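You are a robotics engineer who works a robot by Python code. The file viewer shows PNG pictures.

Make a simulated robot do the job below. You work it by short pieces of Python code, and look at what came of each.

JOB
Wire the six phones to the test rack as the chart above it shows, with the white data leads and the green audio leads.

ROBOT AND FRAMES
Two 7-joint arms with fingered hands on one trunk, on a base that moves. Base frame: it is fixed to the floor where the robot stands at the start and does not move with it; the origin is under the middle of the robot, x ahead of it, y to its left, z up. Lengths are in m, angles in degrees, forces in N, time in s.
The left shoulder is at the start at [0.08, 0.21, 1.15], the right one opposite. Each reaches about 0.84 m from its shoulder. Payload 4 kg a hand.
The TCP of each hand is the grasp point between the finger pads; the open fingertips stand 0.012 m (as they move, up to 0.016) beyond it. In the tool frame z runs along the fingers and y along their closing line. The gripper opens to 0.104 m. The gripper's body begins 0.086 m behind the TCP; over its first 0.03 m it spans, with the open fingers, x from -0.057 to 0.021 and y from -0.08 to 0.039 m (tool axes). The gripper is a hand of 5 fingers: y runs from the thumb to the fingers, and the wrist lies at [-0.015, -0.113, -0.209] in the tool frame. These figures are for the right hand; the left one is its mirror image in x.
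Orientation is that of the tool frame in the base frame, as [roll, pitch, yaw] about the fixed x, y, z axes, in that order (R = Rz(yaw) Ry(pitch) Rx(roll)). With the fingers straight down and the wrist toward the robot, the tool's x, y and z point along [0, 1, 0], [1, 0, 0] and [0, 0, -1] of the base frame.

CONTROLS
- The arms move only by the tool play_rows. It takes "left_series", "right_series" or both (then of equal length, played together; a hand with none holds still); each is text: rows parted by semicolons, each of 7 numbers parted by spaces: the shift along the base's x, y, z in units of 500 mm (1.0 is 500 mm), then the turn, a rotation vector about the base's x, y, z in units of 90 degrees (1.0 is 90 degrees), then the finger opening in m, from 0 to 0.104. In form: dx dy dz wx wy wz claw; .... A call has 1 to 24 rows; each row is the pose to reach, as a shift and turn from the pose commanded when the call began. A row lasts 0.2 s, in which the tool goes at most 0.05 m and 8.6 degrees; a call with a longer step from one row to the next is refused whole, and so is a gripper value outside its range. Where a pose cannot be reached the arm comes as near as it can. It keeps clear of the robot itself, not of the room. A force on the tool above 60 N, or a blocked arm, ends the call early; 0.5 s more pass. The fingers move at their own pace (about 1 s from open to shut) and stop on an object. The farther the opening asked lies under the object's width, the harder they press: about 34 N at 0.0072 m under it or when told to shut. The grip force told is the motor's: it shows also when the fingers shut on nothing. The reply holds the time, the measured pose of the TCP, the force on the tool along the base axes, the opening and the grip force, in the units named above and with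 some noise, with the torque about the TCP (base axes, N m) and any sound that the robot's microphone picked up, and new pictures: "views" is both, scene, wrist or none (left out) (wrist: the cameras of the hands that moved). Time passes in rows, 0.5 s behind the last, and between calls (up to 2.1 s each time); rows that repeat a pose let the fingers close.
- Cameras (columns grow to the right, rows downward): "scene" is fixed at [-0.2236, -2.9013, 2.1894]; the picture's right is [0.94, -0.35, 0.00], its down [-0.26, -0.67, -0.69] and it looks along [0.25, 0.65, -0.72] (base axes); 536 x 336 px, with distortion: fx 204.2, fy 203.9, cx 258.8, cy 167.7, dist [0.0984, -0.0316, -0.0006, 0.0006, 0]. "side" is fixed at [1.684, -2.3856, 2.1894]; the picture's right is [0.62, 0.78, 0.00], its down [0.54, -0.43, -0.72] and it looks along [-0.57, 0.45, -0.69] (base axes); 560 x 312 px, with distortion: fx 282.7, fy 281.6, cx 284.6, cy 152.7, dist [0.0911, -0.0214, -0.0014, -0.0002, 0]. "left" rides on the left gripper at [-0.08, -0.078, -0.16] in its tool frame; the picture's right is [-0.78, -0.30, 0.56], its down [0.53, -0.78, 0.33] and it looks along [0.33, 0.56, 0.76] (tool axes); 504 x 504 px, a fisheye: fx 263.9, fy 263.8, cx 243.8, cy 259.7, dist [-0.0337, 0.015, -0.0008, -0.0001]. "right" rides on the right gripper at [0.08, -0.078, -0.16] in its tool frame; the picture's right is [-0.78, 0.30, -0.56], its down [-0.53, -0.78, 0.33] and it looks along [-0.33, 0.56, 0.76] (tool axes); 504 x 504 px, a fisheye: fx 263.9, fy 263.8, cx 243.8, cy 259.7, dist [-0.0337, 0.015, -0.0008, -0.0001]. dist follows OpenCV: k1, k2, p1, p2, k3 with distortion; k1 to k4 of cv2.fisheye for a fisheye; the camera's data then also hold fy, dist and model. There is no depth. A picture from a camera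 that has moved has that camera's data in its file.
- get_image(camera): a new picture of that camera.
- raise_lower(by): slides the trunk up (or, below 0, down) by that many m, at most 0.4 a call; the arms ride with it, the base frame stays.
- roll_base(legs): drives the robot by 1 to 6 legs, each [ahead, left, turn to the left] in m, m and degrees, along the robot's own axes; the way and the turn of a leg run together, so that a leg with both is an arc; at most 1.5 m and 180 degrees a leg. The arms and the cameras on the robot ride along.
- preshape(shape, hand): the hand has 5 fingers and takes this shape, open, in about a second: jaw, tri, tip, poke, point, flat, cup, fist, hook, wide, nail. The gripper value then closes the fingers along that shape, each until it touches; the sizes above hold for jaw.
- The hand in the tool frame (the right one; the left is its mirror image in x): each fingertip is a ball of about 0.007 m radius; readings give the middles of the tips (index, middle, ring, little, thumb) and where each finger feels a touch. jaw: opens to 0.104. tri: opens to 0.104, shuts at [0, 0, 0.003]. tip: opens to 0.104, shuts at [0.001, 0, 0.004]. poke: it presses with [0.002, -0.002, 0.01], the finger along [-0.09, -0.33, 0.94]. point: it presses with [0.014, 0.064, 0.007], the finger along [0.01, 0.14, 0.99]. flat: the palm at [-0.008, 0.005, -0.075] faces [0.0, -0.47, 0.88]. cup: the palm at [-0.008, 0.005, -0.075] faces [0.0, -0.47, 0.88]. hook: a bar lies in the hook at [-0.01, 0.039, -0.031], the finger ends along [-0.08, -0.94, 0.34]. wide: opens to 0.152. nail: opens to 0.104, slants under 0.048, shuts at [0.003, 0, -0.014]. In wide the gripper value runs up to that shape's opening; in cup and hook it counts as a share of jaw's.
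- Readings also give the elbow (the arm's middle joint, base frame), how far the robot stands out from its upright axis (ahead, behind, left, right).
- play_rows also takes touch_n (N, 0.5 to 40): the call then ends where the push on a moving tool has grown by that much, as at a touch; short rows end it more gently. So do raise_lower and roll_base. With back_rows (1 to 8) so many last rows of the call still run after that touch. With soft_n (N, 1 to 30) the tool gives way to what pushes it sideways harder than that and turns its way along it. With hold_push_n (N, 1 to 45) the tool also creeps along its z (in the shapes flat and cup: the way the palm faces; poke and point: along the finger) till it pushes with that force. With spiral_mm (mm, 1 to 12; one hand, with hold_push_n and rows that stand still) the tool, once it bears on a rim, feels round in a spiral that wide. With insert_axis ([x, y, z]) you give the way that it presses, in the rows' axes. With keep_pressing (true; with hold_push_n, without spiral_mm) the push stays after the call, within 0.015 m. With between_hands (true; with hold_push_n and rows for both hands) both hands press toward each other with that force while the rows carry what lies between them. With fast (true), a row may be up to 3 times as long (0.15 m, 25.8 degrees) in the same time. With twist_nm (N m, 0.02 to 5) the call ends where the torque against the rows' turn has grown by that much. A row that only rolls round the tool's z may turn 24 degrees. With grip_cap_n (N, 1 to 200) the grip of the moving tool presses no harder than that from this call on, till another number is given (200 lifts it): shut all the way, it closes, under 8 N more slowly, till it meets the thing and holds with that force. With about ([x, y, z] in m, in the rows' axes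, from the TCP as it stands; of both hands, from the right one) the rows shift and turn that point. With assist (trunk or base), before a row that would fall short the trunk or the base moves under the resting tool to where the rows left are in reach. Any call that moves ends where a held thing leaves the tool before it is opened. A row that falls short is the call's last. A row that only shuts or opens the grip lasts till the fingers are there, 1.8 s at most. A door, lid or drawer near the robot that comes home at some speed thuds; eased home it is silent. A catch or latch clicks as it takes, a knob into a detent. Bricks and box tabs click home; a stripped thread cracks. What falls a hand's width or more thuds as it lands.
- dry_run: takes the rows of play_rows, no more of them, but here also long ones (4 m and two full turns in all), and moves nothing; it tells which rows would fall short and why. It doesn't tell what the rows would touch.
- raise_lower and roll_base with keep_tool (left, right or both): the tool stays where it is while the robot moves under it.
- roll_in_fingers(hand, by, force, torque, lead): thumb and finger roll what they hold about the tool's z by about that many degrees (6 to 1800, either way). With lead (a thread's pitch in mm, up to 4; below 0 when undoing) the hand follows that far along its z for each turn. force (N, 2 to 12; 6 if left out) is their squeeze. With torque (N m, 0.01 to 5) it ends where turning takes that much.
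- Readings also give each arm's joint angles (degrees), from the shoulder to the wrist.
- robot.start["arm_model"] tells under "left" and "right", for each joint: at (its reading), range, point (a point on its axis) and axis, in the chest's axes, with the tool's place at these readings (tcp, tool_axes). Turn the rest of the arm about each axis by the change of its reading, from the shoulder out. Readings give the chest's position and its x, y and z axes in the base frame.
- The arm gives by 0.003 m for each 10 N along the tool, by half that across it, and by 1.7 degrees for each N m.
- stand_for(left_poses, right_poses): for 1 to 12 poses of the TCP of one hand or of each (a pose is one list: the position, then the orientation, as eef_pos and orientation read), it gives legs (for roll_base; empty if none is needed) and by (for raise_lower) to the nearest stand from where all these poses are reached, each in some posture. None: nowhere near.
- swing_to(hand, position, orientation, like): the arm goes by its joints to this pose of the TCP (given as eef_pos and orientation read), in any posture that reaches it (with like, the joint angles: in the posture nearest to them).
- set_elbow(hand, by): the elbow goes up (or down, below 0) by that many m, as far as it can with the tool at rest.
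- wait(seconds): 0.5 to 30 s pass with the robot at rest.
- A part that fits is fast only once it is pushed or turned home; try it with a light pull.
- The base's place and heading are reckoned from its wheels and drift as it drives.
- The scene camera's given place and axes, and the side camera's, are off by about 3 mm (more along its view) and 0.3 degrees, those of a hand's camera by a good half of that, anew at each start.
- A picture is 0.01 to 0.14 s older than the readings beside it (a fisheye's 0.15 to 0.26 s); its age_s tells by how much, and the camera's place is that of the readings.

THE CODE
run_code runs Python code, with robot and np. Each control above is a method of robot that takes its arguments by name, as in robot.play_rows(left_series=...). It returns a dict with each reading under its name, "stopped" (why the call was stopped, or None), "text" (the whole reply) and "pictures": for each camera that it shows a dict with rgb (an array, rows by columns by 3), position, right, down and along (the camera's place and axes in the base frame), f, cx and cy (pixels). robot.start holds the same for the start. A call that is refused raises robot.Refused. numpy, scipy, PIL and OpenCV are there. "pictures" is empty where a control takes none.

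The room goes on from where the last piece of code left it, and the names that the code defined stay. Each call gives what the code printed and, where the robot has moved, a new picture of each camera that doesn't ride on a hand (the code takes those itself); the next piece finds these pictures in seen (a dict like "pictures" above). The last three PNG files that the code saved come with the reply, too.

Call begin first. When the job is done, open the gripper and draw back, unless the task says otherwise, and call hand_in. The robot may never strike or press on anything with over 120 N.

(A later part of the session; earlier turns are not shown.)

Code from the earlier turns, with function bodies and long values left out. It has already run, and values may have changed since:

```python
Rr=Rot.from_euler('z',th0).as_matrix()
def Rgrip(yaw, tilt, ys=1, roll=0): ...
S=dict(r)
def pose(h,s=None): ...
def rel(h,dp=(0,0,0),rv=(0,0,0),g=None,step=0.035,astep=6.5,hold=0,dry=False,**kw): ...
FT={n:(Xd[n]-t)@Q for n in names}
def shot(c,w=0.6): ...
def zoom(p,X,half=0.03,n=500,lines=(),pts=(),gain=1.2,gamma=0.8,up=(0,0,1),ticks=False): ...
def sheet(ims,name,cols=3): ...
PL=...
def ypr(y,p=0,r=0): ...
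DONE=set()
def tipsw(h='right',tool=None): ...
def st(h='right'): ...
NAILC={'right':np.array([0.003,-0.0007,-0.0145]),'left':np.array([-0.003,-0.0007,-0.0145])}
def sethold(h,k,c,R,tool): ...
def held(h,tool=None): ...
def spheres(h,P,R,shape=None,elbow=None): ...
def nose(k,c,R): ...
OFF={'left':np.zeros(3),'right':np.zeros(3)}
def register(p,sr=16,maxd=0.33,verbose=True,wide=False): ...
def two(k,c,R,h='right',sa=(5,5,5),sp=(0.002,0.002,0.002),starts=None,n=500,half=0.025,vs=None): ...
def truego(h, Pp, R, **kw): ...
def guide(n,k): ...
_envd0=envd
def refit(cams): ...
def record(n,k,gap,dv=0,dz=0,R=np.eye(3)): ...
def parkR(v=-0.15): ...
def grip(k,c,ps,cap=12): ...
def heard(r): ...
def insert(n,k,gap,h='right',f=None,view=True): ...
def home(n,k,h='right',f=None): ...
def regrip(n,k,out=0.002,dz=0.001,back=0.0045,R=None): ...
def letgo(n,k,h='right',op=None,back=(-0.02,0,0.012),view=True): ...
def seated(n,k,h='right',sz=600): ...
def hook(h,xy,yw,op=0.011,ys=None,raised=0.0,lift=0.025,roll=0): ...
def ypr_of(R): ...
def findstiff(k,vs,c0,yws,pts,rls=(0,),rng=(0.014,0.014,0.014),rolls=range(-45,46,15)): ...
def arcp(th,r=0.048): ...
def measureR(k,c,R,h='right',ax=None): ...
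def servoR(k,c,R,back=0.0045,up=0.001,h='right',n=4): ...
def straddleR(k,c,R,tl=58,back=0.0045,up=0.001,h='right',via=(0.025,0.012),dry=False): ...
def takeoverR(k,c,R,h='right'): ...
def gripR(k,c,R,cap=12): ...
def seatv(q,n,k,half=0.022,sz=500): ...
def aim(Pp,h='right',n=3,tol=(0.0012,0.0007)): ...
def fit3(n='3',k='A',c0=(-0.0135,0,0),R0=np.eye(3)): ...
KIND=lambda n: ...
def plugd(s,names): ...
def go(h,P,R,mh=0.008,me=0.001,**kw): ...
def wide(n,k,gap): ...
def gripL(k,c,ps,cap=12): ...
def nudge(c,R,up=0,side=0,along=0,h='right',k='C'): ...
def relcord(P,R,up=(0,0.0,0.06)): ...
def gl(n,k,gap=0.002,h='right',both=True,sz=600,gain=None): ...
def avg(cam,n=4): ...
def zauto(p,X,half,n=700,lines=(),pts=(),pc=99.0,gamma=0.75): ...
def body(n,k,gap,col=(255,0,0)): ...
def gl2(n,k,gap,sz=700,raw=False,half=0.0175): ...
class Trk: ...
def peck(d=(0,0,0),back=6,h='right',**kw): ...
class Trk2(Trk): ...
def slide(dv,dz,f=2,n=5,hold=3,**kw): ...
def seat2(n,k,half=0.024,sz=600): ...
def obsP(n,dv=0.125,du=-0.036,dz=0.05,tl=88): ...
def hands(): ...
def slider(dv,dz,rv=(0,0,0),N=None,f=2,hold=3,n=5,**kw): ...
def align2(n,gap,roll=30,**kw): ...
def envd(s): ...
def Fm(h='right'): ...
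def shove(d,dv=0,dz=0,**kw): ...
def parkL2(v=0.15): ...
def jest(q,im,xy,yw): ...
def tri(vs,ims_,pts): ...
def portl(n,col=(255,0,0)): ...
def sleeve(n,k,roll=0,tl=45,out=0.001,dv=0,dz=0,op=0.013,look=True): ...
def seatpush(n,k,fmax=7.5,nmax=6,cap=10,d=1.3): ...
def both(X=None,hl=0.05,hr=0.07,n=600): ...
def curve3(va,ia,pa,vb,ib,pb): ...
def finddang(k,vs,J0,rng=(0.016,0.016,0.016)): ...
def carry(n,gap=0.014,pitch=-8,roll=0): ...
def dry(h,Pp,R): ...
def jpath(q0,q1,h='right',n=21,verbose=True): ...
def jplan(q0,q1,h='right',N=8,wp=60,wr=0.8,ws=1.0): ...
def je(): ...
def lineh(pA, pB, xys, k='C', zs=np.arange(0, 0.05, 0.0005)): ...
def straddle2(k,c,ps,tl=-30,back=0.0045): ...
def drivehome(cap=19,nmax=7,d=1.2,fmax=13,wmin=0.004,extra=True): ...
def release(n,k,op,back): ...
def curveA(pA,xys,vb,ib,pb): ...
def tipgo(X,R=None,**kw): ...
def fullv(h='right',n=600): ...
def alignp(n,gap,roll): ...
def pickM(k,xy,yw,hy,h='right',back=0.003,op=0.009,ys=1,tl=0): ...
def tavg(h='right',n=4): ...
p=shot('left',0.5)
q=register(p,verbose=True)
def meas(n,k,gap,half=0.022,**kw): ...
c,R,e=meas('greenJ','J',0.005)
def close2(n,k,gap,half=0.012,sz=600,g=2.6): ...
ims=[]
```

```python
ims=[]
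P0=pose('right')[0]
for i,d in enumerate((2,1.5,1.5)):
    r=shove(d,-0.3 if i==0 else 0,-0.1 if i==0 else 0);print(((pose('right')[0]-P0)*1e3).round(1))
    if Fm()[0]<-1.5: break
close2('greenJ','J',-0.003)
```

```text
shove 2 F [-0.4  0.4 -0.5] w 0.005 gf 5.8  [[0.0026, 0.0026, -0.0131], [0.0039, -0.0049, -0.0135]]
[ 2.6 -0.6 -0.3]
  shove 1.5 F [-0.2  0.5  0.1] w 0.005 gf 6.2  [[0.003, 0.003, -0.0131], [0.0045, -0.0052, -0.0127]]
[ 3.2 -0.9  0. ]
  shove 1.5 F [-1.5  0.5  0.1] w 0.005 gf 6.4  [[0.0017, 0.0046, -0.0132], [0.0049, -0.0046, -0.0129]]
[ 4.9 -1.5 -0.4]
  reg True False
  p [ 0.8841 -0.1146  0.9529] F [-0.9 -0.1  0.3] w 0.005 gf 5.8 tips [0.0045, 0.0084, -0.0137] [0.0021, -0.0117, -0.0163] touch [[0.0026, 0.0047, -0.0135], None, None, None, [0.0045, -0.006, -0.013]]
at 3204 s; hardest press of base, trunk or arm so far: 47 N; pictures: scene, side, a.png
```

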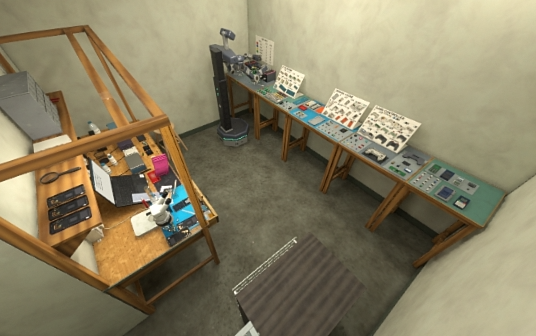

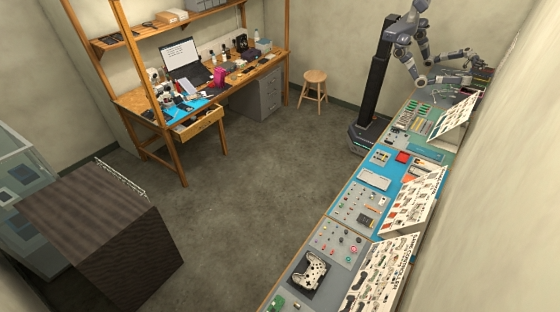

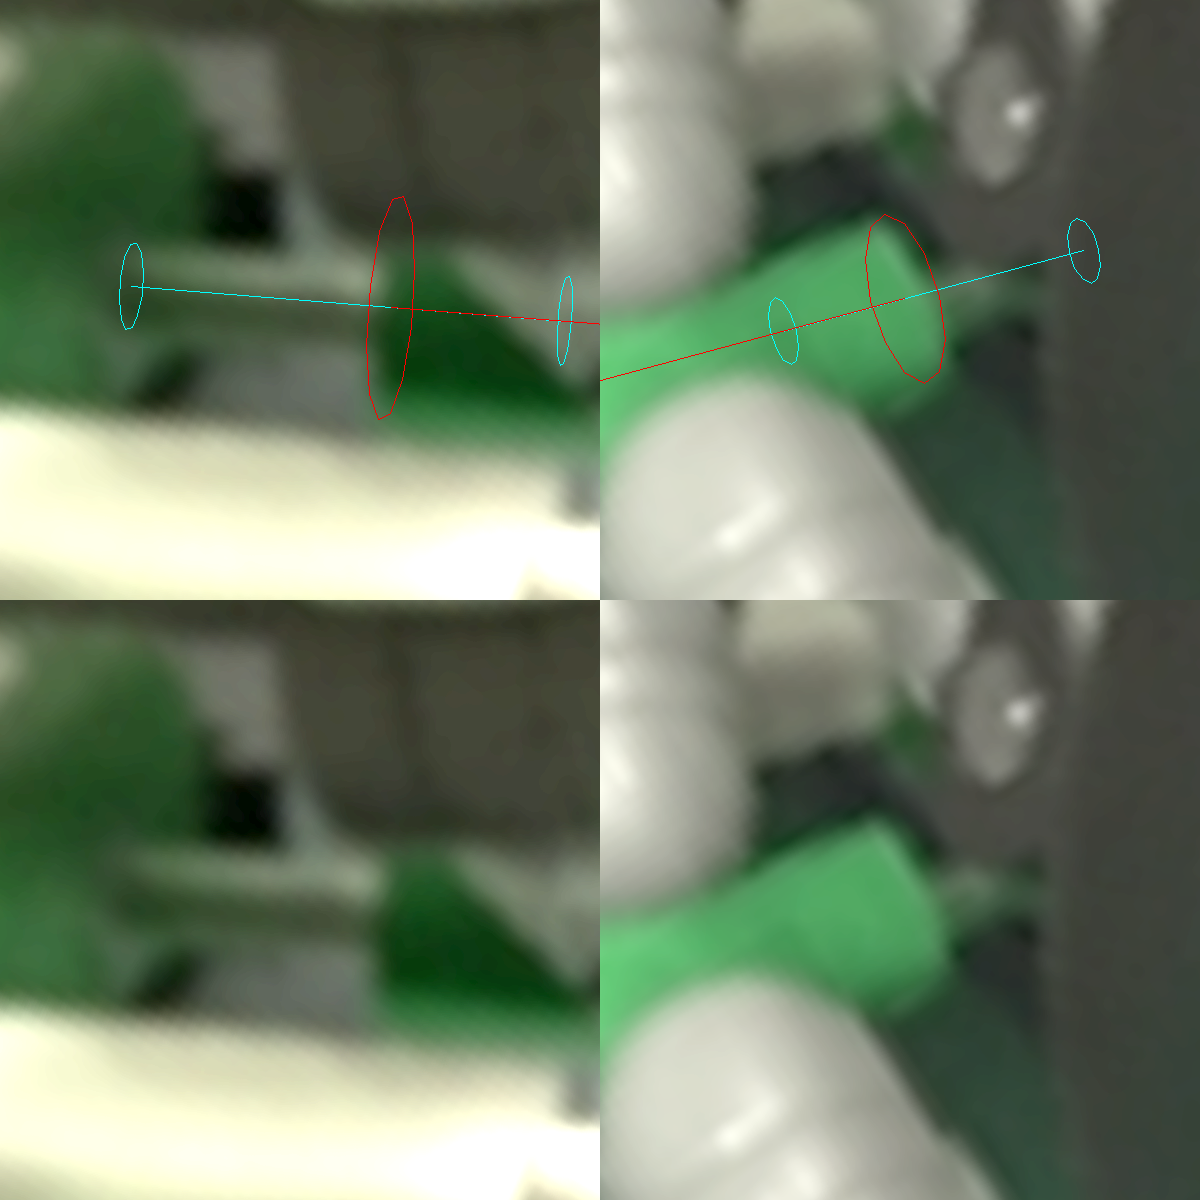

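```python
ims=[]
P0=pose('right')[0]
for i,d in enumerate((1.3,1.5,1.5,1.5,1.3)):
    F=Fm();r=shove(d,0.7 if i==0 else (float(np.clip(F[1]*0.25,-0.5,0.5)) if abs(F[1])>0.9 else 0),float(np.clip(F[2]*0.25,-0.5,0.5)) if abs(F[2])>0.9 else 0);print(((pose('right')[0]-P0)*1e3).round(1))
    if Fm()[0]<-4 or np.abs(Fm()[1:]).max()>2: break
gl2('greenJ','J',-0.010,half=0.022,sz=600);sheet(ims,'a.png',2)
```

```text
shove 1.3 F [-1.4  0.   0.3] w 0.005 gf 5.9  [[0.0026, 0.0025, -0.0124], [0.0032, -0.0052, -0.0127]]
[ 1.2  1.6 -0.2]
  shove 1.5 F [-2.5  0.2  0.6] w 0.0049 gf 6.4  [[0.0016, 0.0025, -0.0116], [0.0045, -0.0047, -0.0135]]
[0.8 1.  0.2]
  shove 1.5 F [-2.  -0.1 -0.7] w 0.0049 gf 5.8  [[0.0019, 0.0027, -0.0118], [0.0043, -0.0049, -0.0138]]
[3.6 2.3 0.6]
  shove 1.5 F [-2.9  0.4  0.4] w 0.0049 gf 6.0  [[0.0018, 0.0023, -0.0119], [0.0036, -0.0048, -0.0132]]
[ 4.8  0.3 -0.2]
  shove 1.3 F [-3.4  0.5  0.1] w 0.0049 gf 6.0  [[0.0024, 0.003, -0.0114], [0.005, -0.0045, -0.0125]]
[ 5.   0.1 -0.2]
  reg True True
  p [ 0.8891 -0.1146  0.9527] F [-3.6  1.   0.1] w 0.0049 gf 6.1 tips [0.0045, 0.0084, -0.0137] [0.0037, -0.0108, -0.0164] touch [[0.0022, 0.0033, -0.0118], None, None, None, [0.0048, -0.005, -0.014]]
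at 3211 s; hardest press of base, trunk or arm so far: 47 N; pictures: scene, side, a.png
```

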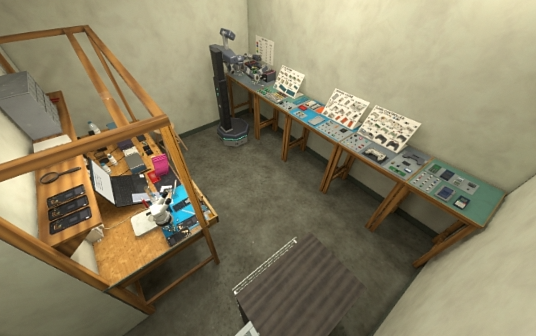

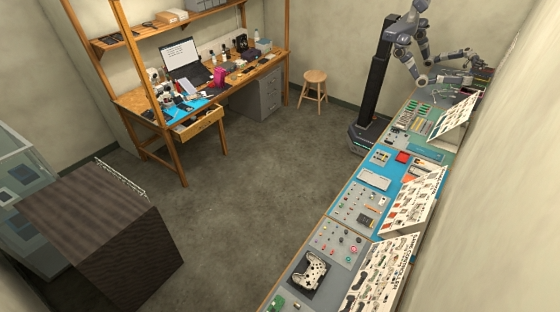

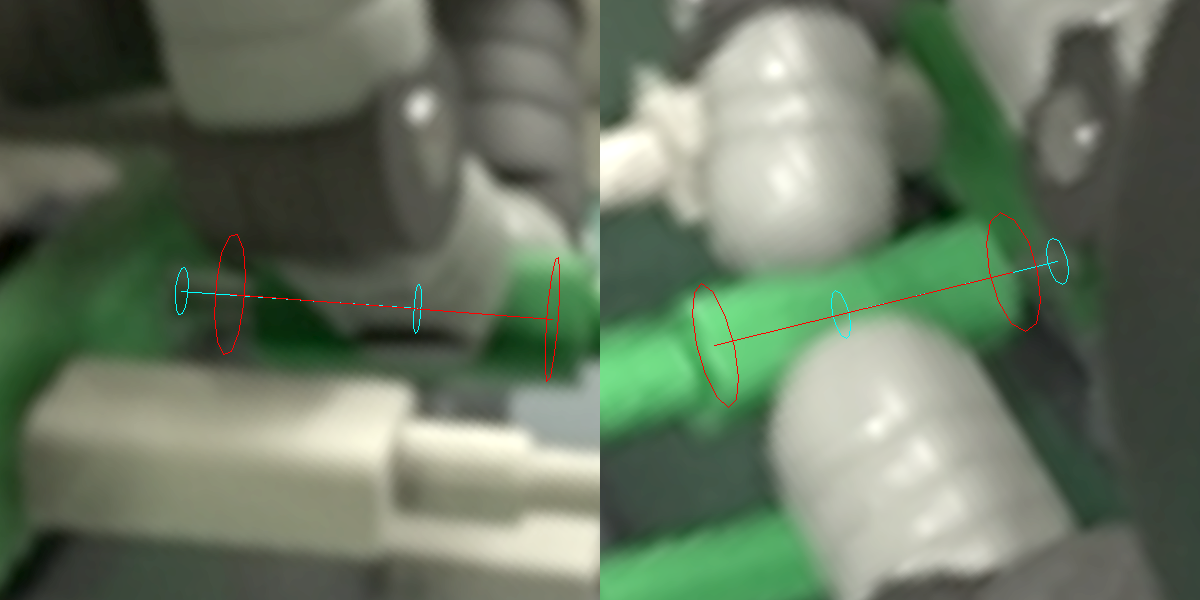

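```python
ims=[]
P0=pose('right')[0]
rel('right',[0,0.0005,0],np.radians([0,-4,0]),about=(Rr@(pose('right')[1]@NAILC['right'])).tolist(),hold=2,grip_cap_n=9,astep=2);st()
for i,d in enumerate((1.3,1.3,1.3)):
    F=Fm();r=shove(d,float(np.clip(F[1]*0.25,-0.5,0.5)) if abs(F[1])>0.9 else 0,float(np.clip(F[2]*0.25,-0.5,0.5)) if abs(F[2])>0.9 else 0);print(((pose('right')[0]-P0)*1e3).round(1))
    if Fm()[0]<-6.5 or np.abs(Fm()[1:]).max()>2.2 or S['right_grip_width']<0.002: break
gl2('greenJ','J',-0.0107,half=0.022,sz=600);sheet(ims,'a.png',2)
```

```text
p [ 0.8904 -0.1125  0.9534] F [-3.5  0.7  0. ] w 0.0049 gf 8.9 tips [0.0045, 0.0084, -0.0137] [0.0037, -0.0108, -0.0164] touch [[0.0023, 0.0032, -0.011], None, None, None, [0.0039, -0.0049, -0.0128]]
  shove 1.3 F [-5.   0.1 -0.6] w 0.0048 gf 8.8  [[0.0018, 0.0034, -0.012], [0.0039, -0.0049, -0.0136]]
[0.8 2.8 2.1]
  shove 1.3 F [-5.7  0.1 -0.1] w 0.0048 gf 8.8  [[0.0021, 0.0026, -0.012], [0.0044, -0.0057, -0.0142]]
[3.3 1.5 1.2]
  shove 1.3 F [-7.5  0.4  0.1] w 0.0048 gf 9.3  [[0.002, 0.0032, -0.0121], [0.0046, -0.0044, -0.0138]]
[ 4.6  3.4 -1. ]
  reg True True
  p [ 0.8938 -0.1112  0.9517] F [-7.3  0.2  0.3] w 0.0048 gf 8.5 tips [0.0045, 0.0084, -0.0137] [0.0037, -0.0108, -0.0164] touch [[0.0022, 0.003, -0.0115], None, None, None, [0.0039, -0.0049, -0.0134]]
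at 3217 s; hardest press of base, trunk or arm so far: 47 N; pictures: scene, side, a.png
```

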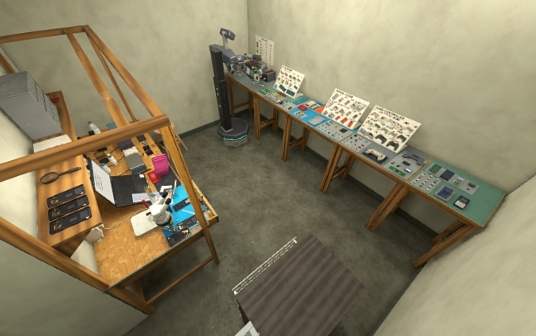

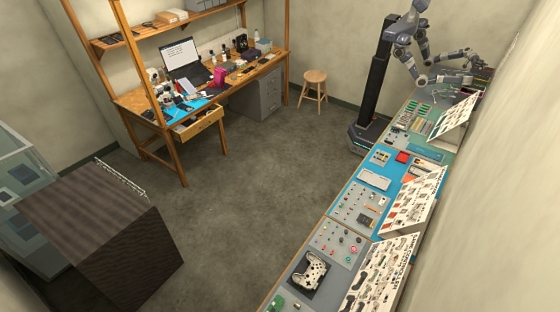

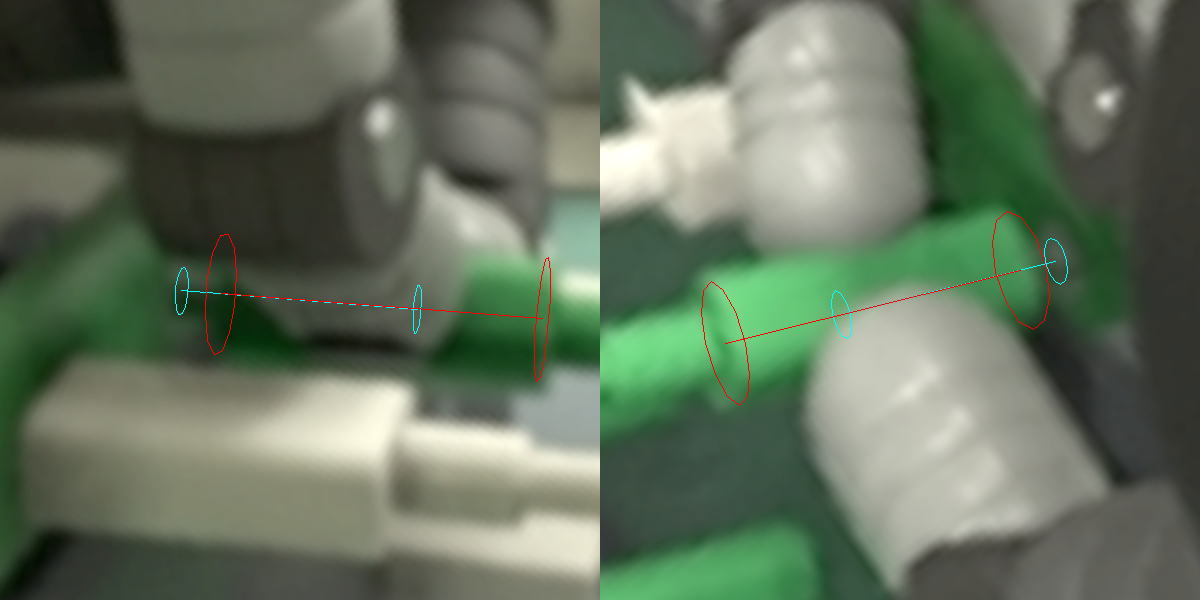

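```python
ims=[]
rel('right',hold=2,grip_cap_n=16);st()
ok=drivehome(cap=16,nmax=5,d=1.2,fmax=15,wmin=0.0015);print(ok)
gl2('greenJ','J',-PL['J']['l'],half=0.022,sz=600);sheet(ims,'a.png',2)
```

```text
p [ 0.8937 -0.111   0.952 ] F [-7.4  0.4  0.5] w 0.003 gf 16.0 tips [0.0046, 0.007, -0.0131] [0.0032, -0.01, -0.0159] touch [[0.0022, 0.003, -0.0123], None, None, None, [0.0053, -0.0055, -0.0117]]
  shove 1.2 F [-9.   0.9  0.9] w 0.0024 gf 15.7  [[0.0016, 0.0027, -0.0107], [0.0047, -0.0049, -0.0125]]
  shove 1.2 F [-9.4  1.1  0.5] w 0.0024 gf 15.8  [[0.002, 0.0026, -0.011], [0.0053, -0.005, -0.0118]]
  shove 1.2 F [-10.6   0.7   1.8] w 0.0029 gf 16.1  [[0.0021, 0.0021, -0.0107], [0.0053, -0.0047, -0.0128]]
  shove 1.2 F [-12.9   0.2   0.6] w 0.003 gf 16.0  [[0.0016, 0.0027, -0.0114], [0.0048, -0.0053, -0.0131]]
  shove 1.2 F [-14.7   0.9   1.1] w 0.003 gf 16.0  [[0.0019, 0.0032, -0.0111], [0.0046, -0.0048, -0.0134]]
False
  reg True True
  p [ 0.8954 -0.1108  0.9531] F [-14.8   0.8   1.2] w 0.003 gf 16.3 tips [0.004, 0.0072, -0.014] [0.0032, -0.01, -0.0159] touch [[0.0013, 0.0029, -0.0113], None, None, None, [0.0048, -0.0057, -0.0128]]
at 3225 s; hardest press of base, trunk or arm so far: 47 N; pictures: scene, side, a.png
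```

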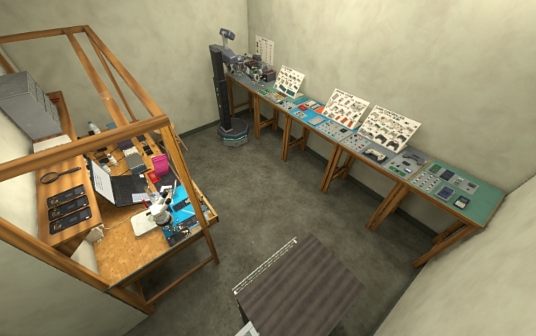

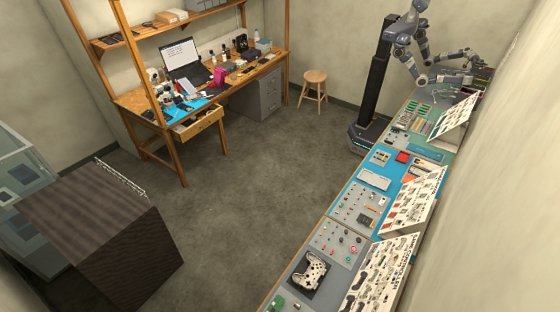

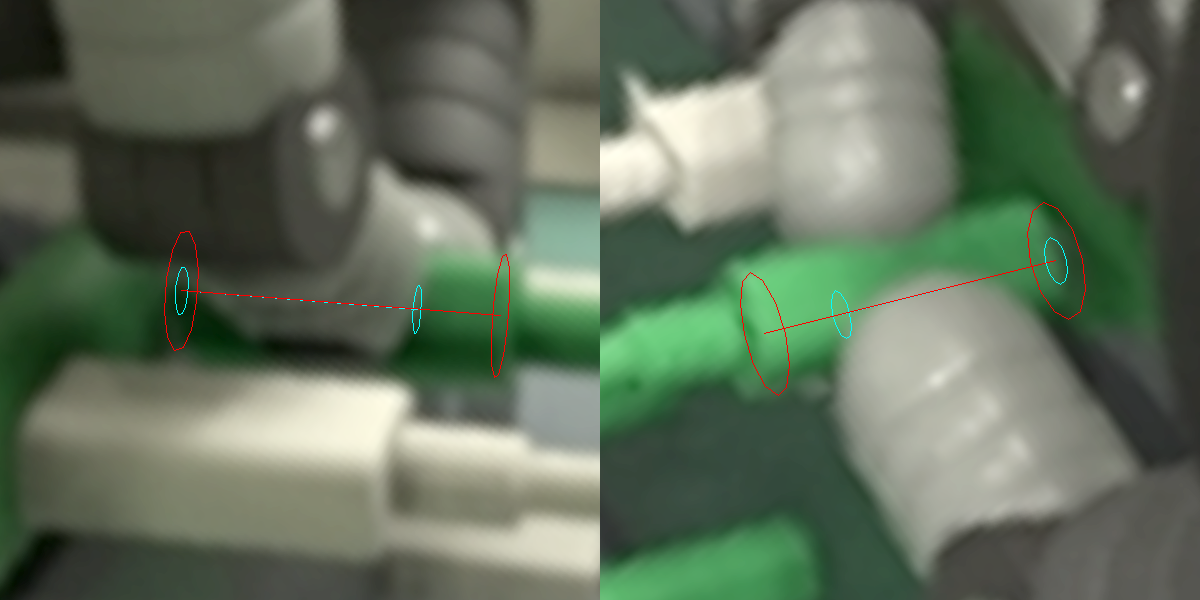

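```python
ims=[]
for i in range(2):
    r=shove(0.9,0,0.2,grip_cap_n=18)
    if heard(r) or Fm()[0]<-18 or S['right_grip_width']<0.0015: break
gl2('greenJ','J',-PL['J']['l'],half=0.022,sz=600);sheet(ims,'a.png',2)
```

```text
shove 0.9 F [-15.1   0.7  -0.2] w 0.0028 gf 18.7  [[0.0028, 0.003, -0.0117], [0.0044, -0.0062, -0.0135]]
  shove 0.9 F [-17.1  -0.4   0.9] w 0.003 gf 18.2  [[0.0027, 0.0023, -0.012], [0.0042, -0.0066, -0.0132]]
  reg True True
  p [ 0.8967 -0.1101  0.9531] F [-17.3  -0.2   1. ] w 0.003 gf 18.0 tips [0.004, 0.0072, -0.014] [0.0027, -0.011, -0.0152] touch [[0.003, 0.0027, -0.0123], None, None, None, [0.0037, -0.0065, -0.0139]]
at 3228 s; hardest press of base, trunk or arm so far: 47 N; pictures: scene, side, a.png
```

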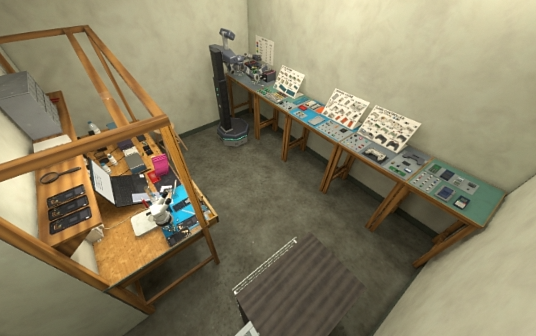

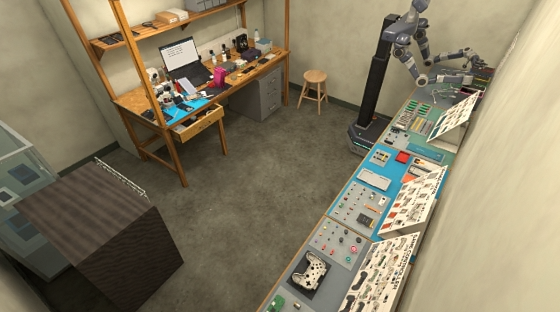

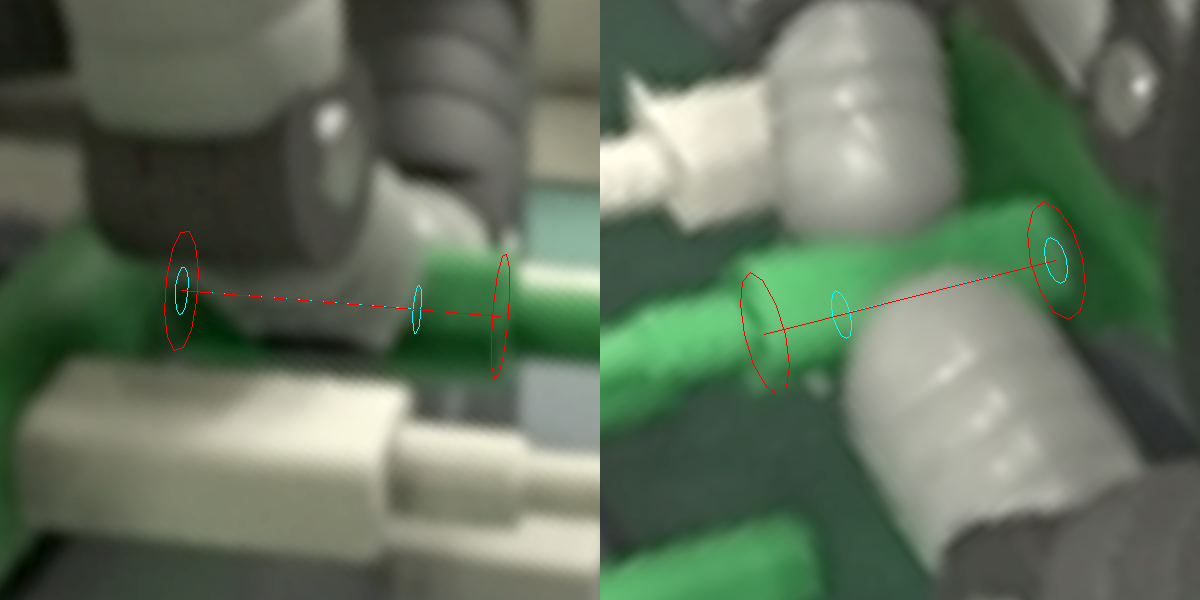

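```python
ims=[]
release('greenJ','J',0.014,(-0.004,-0.008,0.016))
rel('right',[-0.02,-0.005,0.012],step=0.008,hold=1)
for cam in ('left','right'):
    x=avg(cam,5);print(x['ok'])
    ims.append(zauto(x,FT['greenJ']+[-0.012,0,0],0.02,600,lines=body('greenJ','J',-PL['J']['l'],(0,255,255)),pc=90));ims.append(zauto(x,FT['greenJ']+[-0.003,0,0],0.011,600,pc=90))
sheet(ims,'a.png',2)
```

```text
p [ 0.8982 -0.1104  0.9544] F [-7.8  1.9  2.2] w 0.0148 gf 0.0 tips [0.0044, 0.0121, -0.0142] [0.0044, -0.0169, -0.0142] touch [None, None, None, None, [-0.0101, -0.0504, -0.0511]]
  hands 0.026
  p [ 0.897  -0.119   0.9704] F [0.2 0.2 0.1] w 0.0138 gf 0.1 tips [0.0042, 0.0142, -0.0142] [0.0029, -0.0143, -0.0145] touch None
True
True
at 3233 s; hardest press of base, trunk or arm so far: 47 N; pictures: scene, side, a.png
```

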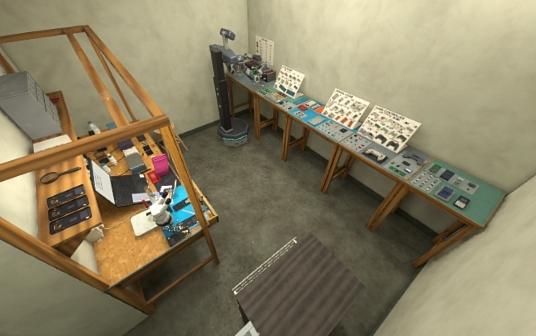

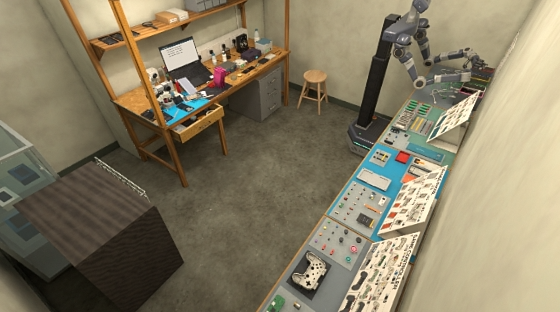

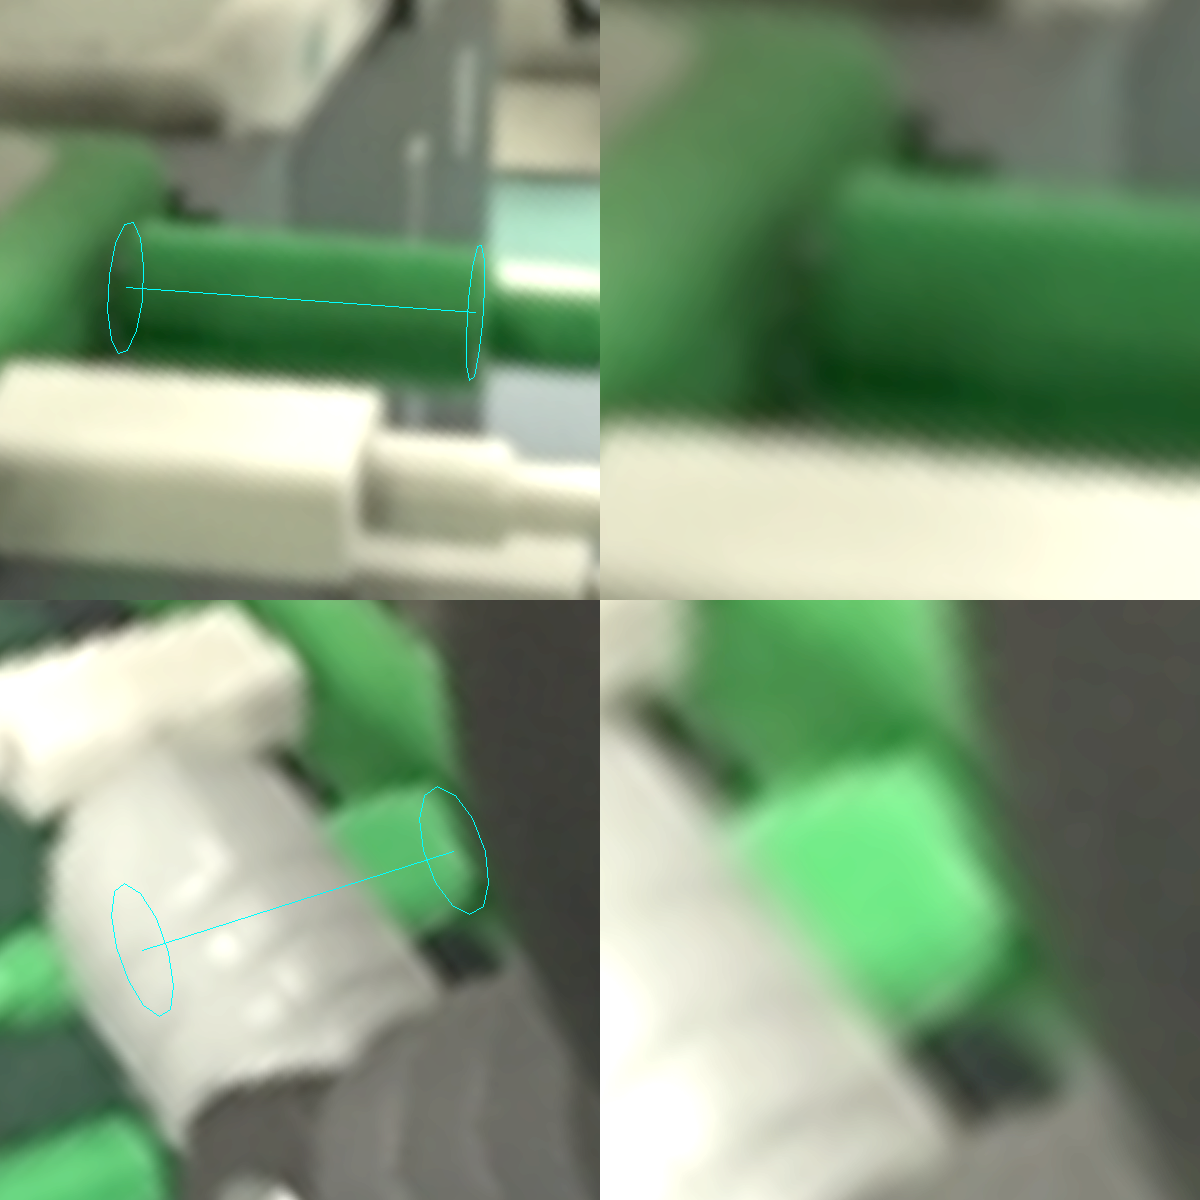

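```python
Rc=Rgrip(0,0,1);Rc=ypr(-1.9,9.5,32)@Rc
s=spheres('right',np.array([0.8982,-0.1104,0.9544]),Rc);print({k:round(float(v),4) for k,v in _envd0(s).items()})
def scanJ(n,extra=(),out=0.0,back=0.005,tilts=(0,15,30,45,60,75),rolls=(20,30,40,50,60,75,90)):
    global DONE
    D0=set(DONE);DONE=(D0|set(extra))-{n}
    for tl in tilts:
        row=[]
        for ro in rolls:
            R=Rgrip(0,tl,1,ro);Pp=FT[n]+[-out-PL['J']['L']/2-back,0,0];e=envd(spheres('right',Pp-R@NAILC['right'],R));row.append('%5.1f/%5.1f'%(e['rack']*1e3,e['plugs']*1e3))
        print('%3d'%tl,' '.join(row))
    DONE=D0
print('greenJ');scanJ('greenJ');print('whiteJ');scanJ('whiteJ',['whiteC']);print('whiteJ 8 out');scanJ('whiteJ',['whiteC'],out=0.008)
```

```text
{'rack': -0.0009, 'table': 0.0901, 'wall': 0.0902, 'board': 0.1589, 'board2': 0.147, 'bits': 0.2125}
greenJ
  0   1.9/ -5.6   1.1/ -2.2  -1.8/  1.1 -13.4/ -8.1 -40.0/-37.0 -40.0/-26.1 -40.0/-15.3
 15   5.0/ -5.6   5.0/ -2.2   3.5/  1.1   0.6/ -6.1  -9.4/-27.6  -9.5/-17.7 -16.3/-12.1
 30   5.0/ -5.6   5.0/ -2.3   5.0/  1.1   5.0/  3.8   3.2/  4.7  -5.8/  9.3  -9.0/  4.8
 45   5.1/ -5.6   5.1/ -2.3   5.1/  1.1   5.1/  3.9   5.1/  6.0  -0.8/  9.4  -2.2/ 12.5
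 60   5.2/ -5.7   5.2/ -2.3   5.2/  1.1   5.2/  4.0   5.2/  6.1   5.2/  9.5   5.2/ 12.6
 75   5.4/ -5.7   5.4/ -2.4   5.4/  1.0   5.4/  4.1   5.4/  6.3   5.4/  9.6   5.4/ 12.7
whiteJ
  0   2.0/ -5.8   1.2/ -2.4  -2.0/-12.7 -11.1/-18.0 -24.7/-18.0 -27.0/ -2.1 -38.6/ -4.5
 15   4.9/ -5.8   4.9/ -2.9   3.5/-12.4   1.5/-13.9  -5.9/-10.4  -9.3/  0.4 -16.5/ -3.7
 30   4.8/ -5.8   4.8/ -2.4   4.8/ -2.4   4.8/ -2.2   3.2/  2.2  -5.8/  4.9  -9.0/  1.3
 45   4.9/ -5.8   4.9/ -2.5   4.9/  0.9   4.9/  3.6   4.9/  5.8  -0.8/  1.6  -2.4/ -4.5
 60   5.0/ -5.9   5.0/ -2.5   5.0/  0.8   5.0/  3.7   5.0/  5.9   5.0/  1.5   5.0/ -4.8
 75   5.2/ -5.9   5.2/ -2.6   5.2/  0.8   5.2/  3.8   5.2/  6.0   5.2/  7.9   5.2/  5.2
whiteJ 8 out
  0   4.5/ -5.8   3.9/ -2.4   2.9/-12.7 -10.6/-18.0 -23.9/-18.0 -26.1/ -2.1 -34.8/ -4.5
 15  10.3/ -5.8   9.6/ -2.4   8.5/ -5.4   5.5/ -5.9   0.7/ -2.5  -7.5/  6.1 -11.6/ -1.5
 30  12.8/ -5.8  12.8/ -2.4  12.8/  0.9  10.9/  3.5   6.3/  5.7  -5.5/  3.8  -8.8/ -0.6
 45  12.9/ -5.8  12.9/ -2.5  12.9/  0.9  12.9/  3.6  12.9/  5.8   6.5/  1.6   5.6/ -4.5
 60  13.0/ -5.9  13.0/ -2.5  13.0/  0.8  13.0/  3.7  13.0/  5.9  13.0/  2.8  13.0/ -2.2
 75  13.2/ -5.9  13.2/ -2.6  13.2/  0.8  13.2/  3.8  13.2/  6.0  13.2/  9.3  13.2/ 12.4
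at 3233 s; hardest press of base, trunk or arm so far: 47 N; pictures: none, as the robot has not moved
```

```python
def overJ(n,tl=50,roll=48,out=0.001,back=0.005,op=0.017,dep=0.0):
    DONE.discard(n);Rc=Rgrip(0,tl,1,roll);upc=ypr(0,0,roll)[:,2];Pc=FT[n]+[-PL['J']['L']/2-back-out,0,0]-upc*dep
    truego('right',Pc+upc*0.025+[-0.008,0,0.004],Rc,step=0.01,astep=6,hold=1,g=op,me=-0.002);st();je();p=aim(Pc+upc*0.025+[-0.008,0,0.004],n=1)
    e=Pc+upc*0.008-(p['tool'][0]+p['tool'][1]@NAILC['right']);P,R=pose('right');go('right',P+e,R,step=0.004,hold=1,me=-0.003);st();aim(Pc+upc*0.008,n=2)
    rel('right',-upc*0.008,step=0.002,hold=1);st();aim(Pc);st();print('  hands',hands());return Pc
def tipsv(n,k,gap,half=0.022):
    q=avg('left',3);p=avg('right',3);gl.q,gl.p=q,p;T=tipsw('right',p['tool']);X=T.mean(0);print('  reg',q['ok'],p['ok'],'mid of tips - axis mm',((X-FT[n])*1e3).round(1))
    for x in (q,p): ims.append(zauto(x,X,half,600,lines=body(n,k,gap),pts=T))
    st()
ims=[]
Rc=Rgrip(0,50,1,48);dry('right',FT['greenJ']+[-0.018,0,0],Rc)
Pc=overJ('greenJ');tipsv('greenJ','J',0.001-PL['J']['l']);sheet(ims,'a.png',2)
```

```text
[ 0.8898 -0.1181  0.9622] every row is in reach {'rack': 0.007, 'plugs': -0.002, 'hand': 0.026}
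  clear right {'rack': 0.015}
  p [ 0.8948 -0.1311  0.9794] F [-0.  -0.4  0. ] w 0.0171 gf 0.1 tips [0.0034, 0.0157, -0.0134] [0.0027, -0.0159, -0.0142] touch None
  q [  -4.   15.  -15.   88.   87.  -34. -109.] elb [ 0.468 -0.405  0.912] w 0.0171 0.1
  err [0.4 0.5 1.1] True
  clear right {'rack': 0.006, 'plugs': 0.012}
  p [ 0.9029 -0.1158  0.9639] F [-0.3 -0.2 -0.2] w 0.0171 gf 0.1 tips [0.0034, 0.0157, -0.0134] [0.0027, -0.0159, -0.0142] touch None
  err [ 1.5 -3.5 -1.6] True
  err [-0.5  0.2  0.9] True
  p [ 0.9038 -0.1142  0.9584] F [ 0.3  0.  -0.2] w 0.0171 gf 0.1 tips [0.0034, 0.0157, -0.0134] [0.0027, -0.0159, -0.0142] touch None
  err [0.9 1.1 0.5] True
  err [-1.4 -0.2  0.6] True
  err [-2.   1.6 -1.5] True
  p [ 0.9051 -0.1144  0.96  ] F [-0.  -0.1 -0.1] w 0.0171 gf 0.1 tips [0.0034, 0.0157, -0.0134] [0.0027, -0.0159, -0.0142] touch None
  hands 0.062
  reg True True mid of tips - axis mm [-15.4  -0.8   1.6]
  p [ 0.9051 -0.1144  0.9601] F [-0.1  0.2 -0.3] w 0.0171 gf 0.1 tips [0.0034, 0.0157, -0.0134] [0.0027, -0.0159, -0.0142] touch None
at 3244 s; hardest press of base, trunk or arm so far: 47 N; pictures: scene, side, a.png
```

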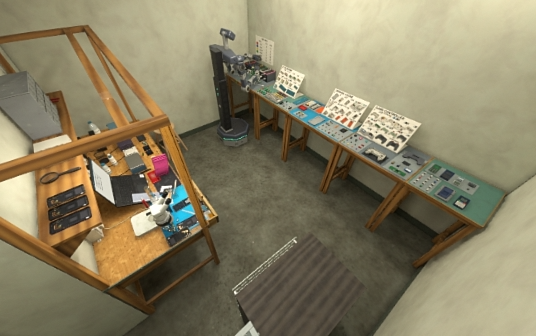

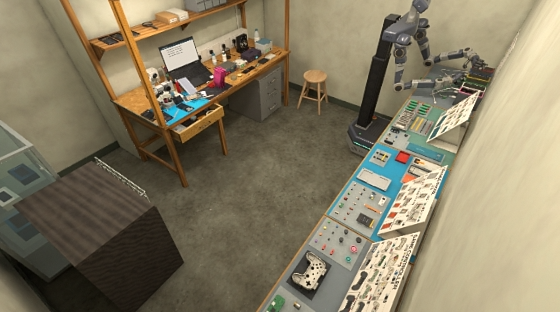

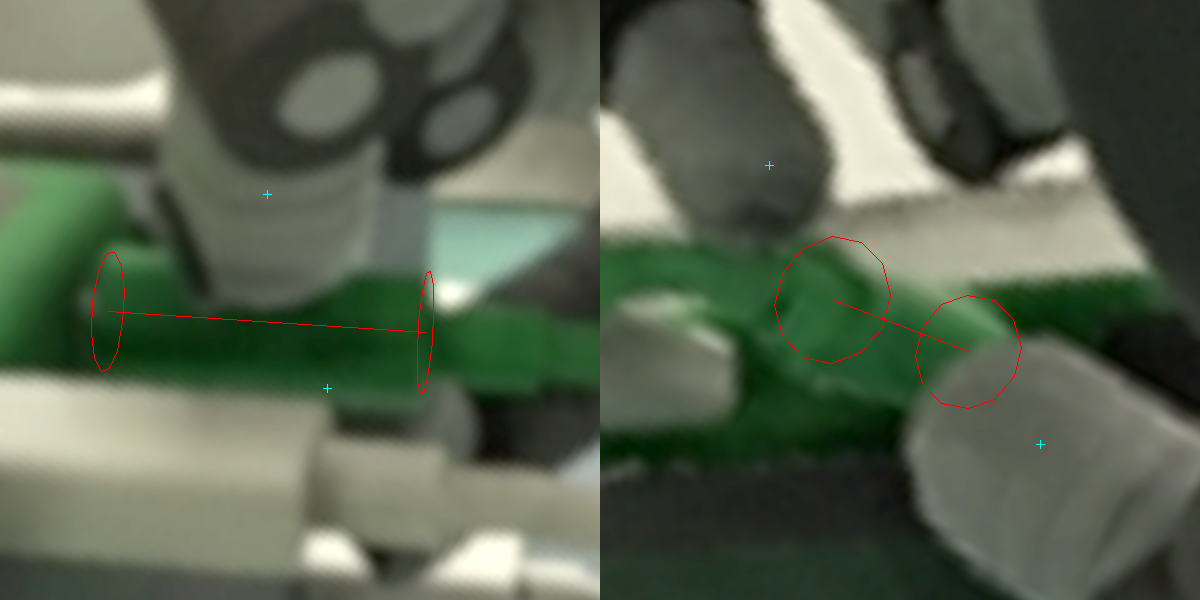

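```python
ims=[]
rel('right',[-0.0025,0.0008,-0.0015],step=0.001,hold=2);tipsv('greenJ','J',0.001-PL['J']['l'])
e=(tipsw('right',gl.p['tool']).mean(0)-FT['greenJ'])*1e3
if np.abs(e[1:]).max()<1.0:
    rel('right',g=0,hold=4,grip_cap_n=5);st();tipsv('greenJ','J',0.001-PL['J']['l'])
sheet(ims,'a.png',2)
```

```text
reg True True mid of tips - axis mm [-18.    1.2   0.3]
  p [ 0.9028 -0.1123  0.9573] F [ 0.1  0.3 -0.1] w 0.0171 gf 0.0 tips [0.0034, 0.0157, -0.0134] [0.0027, -0.0159, -0.0142] touch None
at 3247 s; hardest press of base, trunk or arm so far: 47 N; pictures: scene, side, a.png
```

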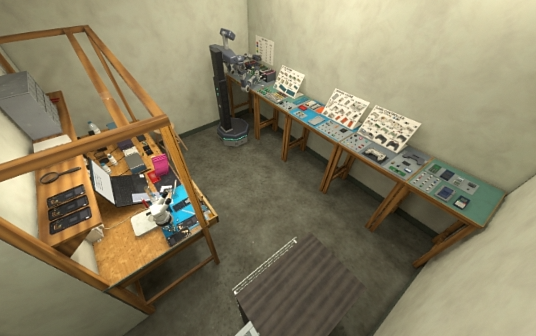

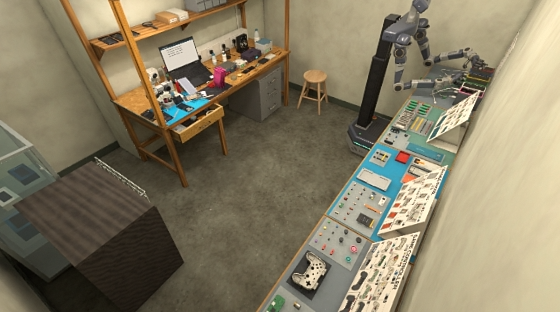

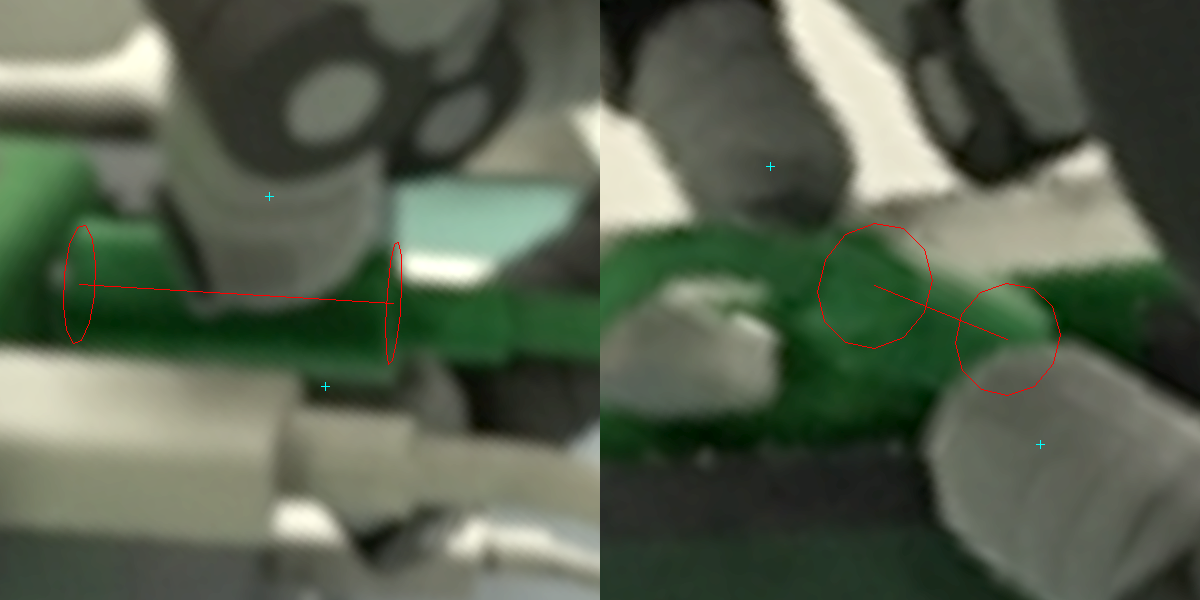

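```python
ims=[]
rel('right',g=0,hold=4,grip_cap_n=5);st();tipsv('greenJ','J',0.001-PL['J']['l']);sheet(ims,'a.png',2)
```

```text
p [ 0.9028 -0.112   0.9574] F [0.3 0.5 0.5] w 0.0058 gf 5.1 tips [0.0042, 0.0091, -0.014] [0.0019, -0.0124, -0.016] touch [[0.0014, 0.0025, -0.011], None, None, None, [0.0027, -0.0057, -0.0151]]
  reg True True mid of tips - axis mm [-19.   -0.1  -0.2]
  p [ 0.9028 -0.1121  0.9574] F [0.5 1.1 0.9] w 0.0058 gf 4.8 tips [0.0042, 0.0091, -0.014] [0.0019, -0.0124, -0.016] touch [[0.0012, 0.0027, -0.0106], None, None, None, [0.0032, -0.0058, -0.0153]]
at 3250 s; hardest press of base, trunk or arm so far: 47 N; pictures: scene, side, a.png
```

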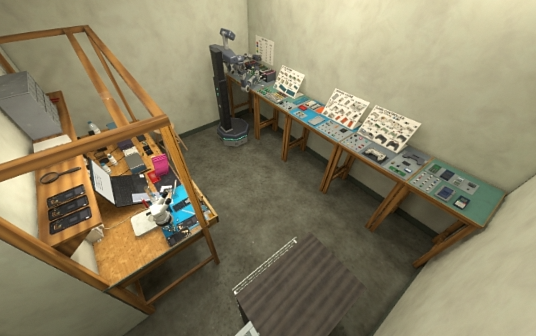

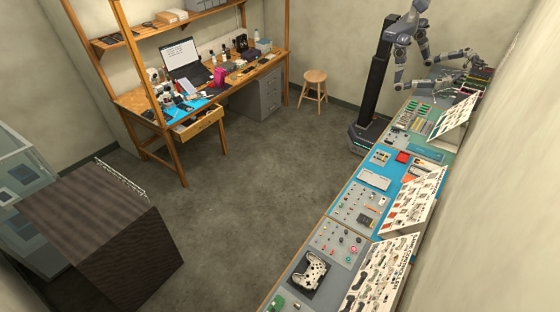

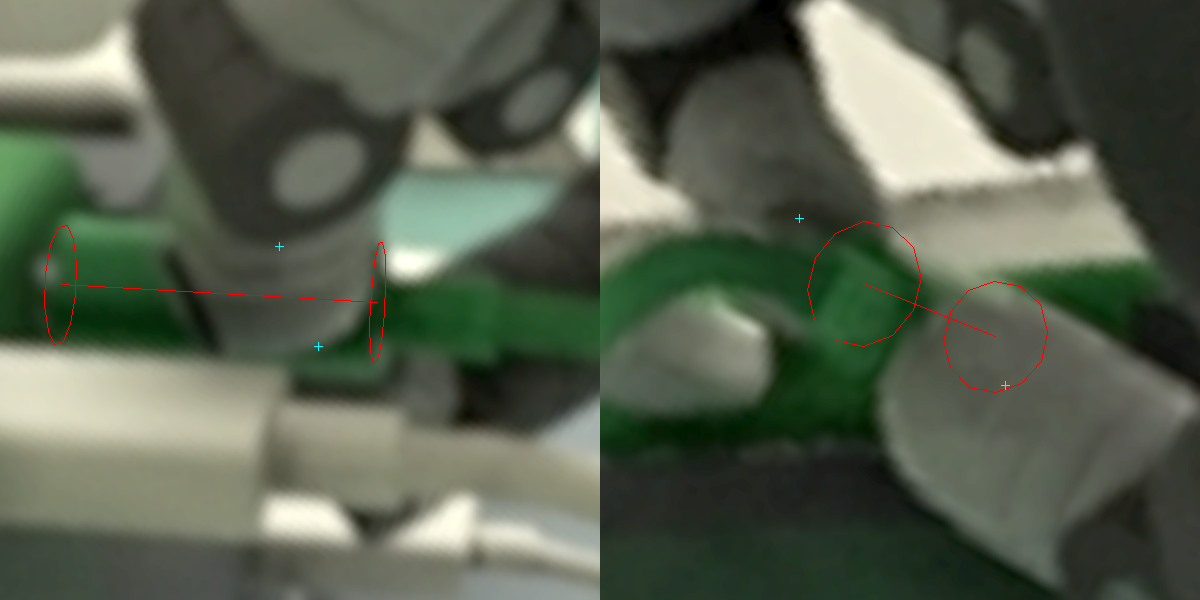

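```python
ims=[]
rel('right',[0,0.0002,0.0002],hold=2,grip_cap_n=12);st()
ok=drivehome(cap=15,nmax=7,d=1.3,fmax=15,wmin=0.0015);print(ok)
gl2('greenJ','J',-PL['J']['l'],half=0.022,sz=600);sheet(ims,'a.png',2)
```

```text
p [ 0.9026 -0.1117  0.9576] F [0.6 0.1 1.2] w 0.0043 gf 12.3 tips [0.0068, 0.0066, -0.0142] [0.0029, -0.0098, -0.0156] touch [[0.0071, 0.0029, -0.0134], None, None, None, [0.0021, -0.005, -0.0131]]
  shove 1.3 F [-2.   0.7  0.5] w 0.0041 gf 12.0  [[0.0005, 0.0028, -0.0102], [0.003, -0.0057, -0.0146]]
  shove 1.3 F [-2.2  1.9  0.8] w 0.0041 gf 15.1  [[0.0005, 0.0033, -0.0106], [0.0034, -0.0058, -0.013]]
  > heard: snap
  shove 1.3 F [-5.   0.7  1.3] w 0.0046 gf 15.4 snap [[0.0005, 0.003, -0.01], [0.0021, -0.006, -0.013]]
  shove 1.3 F [-5.9  0.7 -0.2] w 0.0046 gf 14.9  [[0.0018, 0.0019, -0.0107], [0.0031, -0.0054, -0.0133]]
  shove 1.3 F [-5.9  0.1 -0.1] w 0.005 gf 15.1  [[0.0033, 0.0032, -0.0128], [0.0036, -0.0056, -0.0137]]
  shove 1.3 F [-8.  -0.3  0.3] w 0.0051 gf 15.5  [[0.0027, 0.0032, -0.0129], [0.0027, -0.0063, -0.0137]]
True
  reg True True
  p [ 0.9049 -0.1113  0.9572] F [-7.6  0.3 -0.4] w 0.0051 gf 14.6 tips [0.0064, 0.0068, -0.0151] [0.0035, -0.0104, -0.0161] touch [[0.0025, 0.0018, -0.0121], None, None, None, [0.0034, -0.006, -0.0139]]
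at 3260 s; hardest press of base, trunk or arm so far: 47 N; pictures: scene, side, a.png
```

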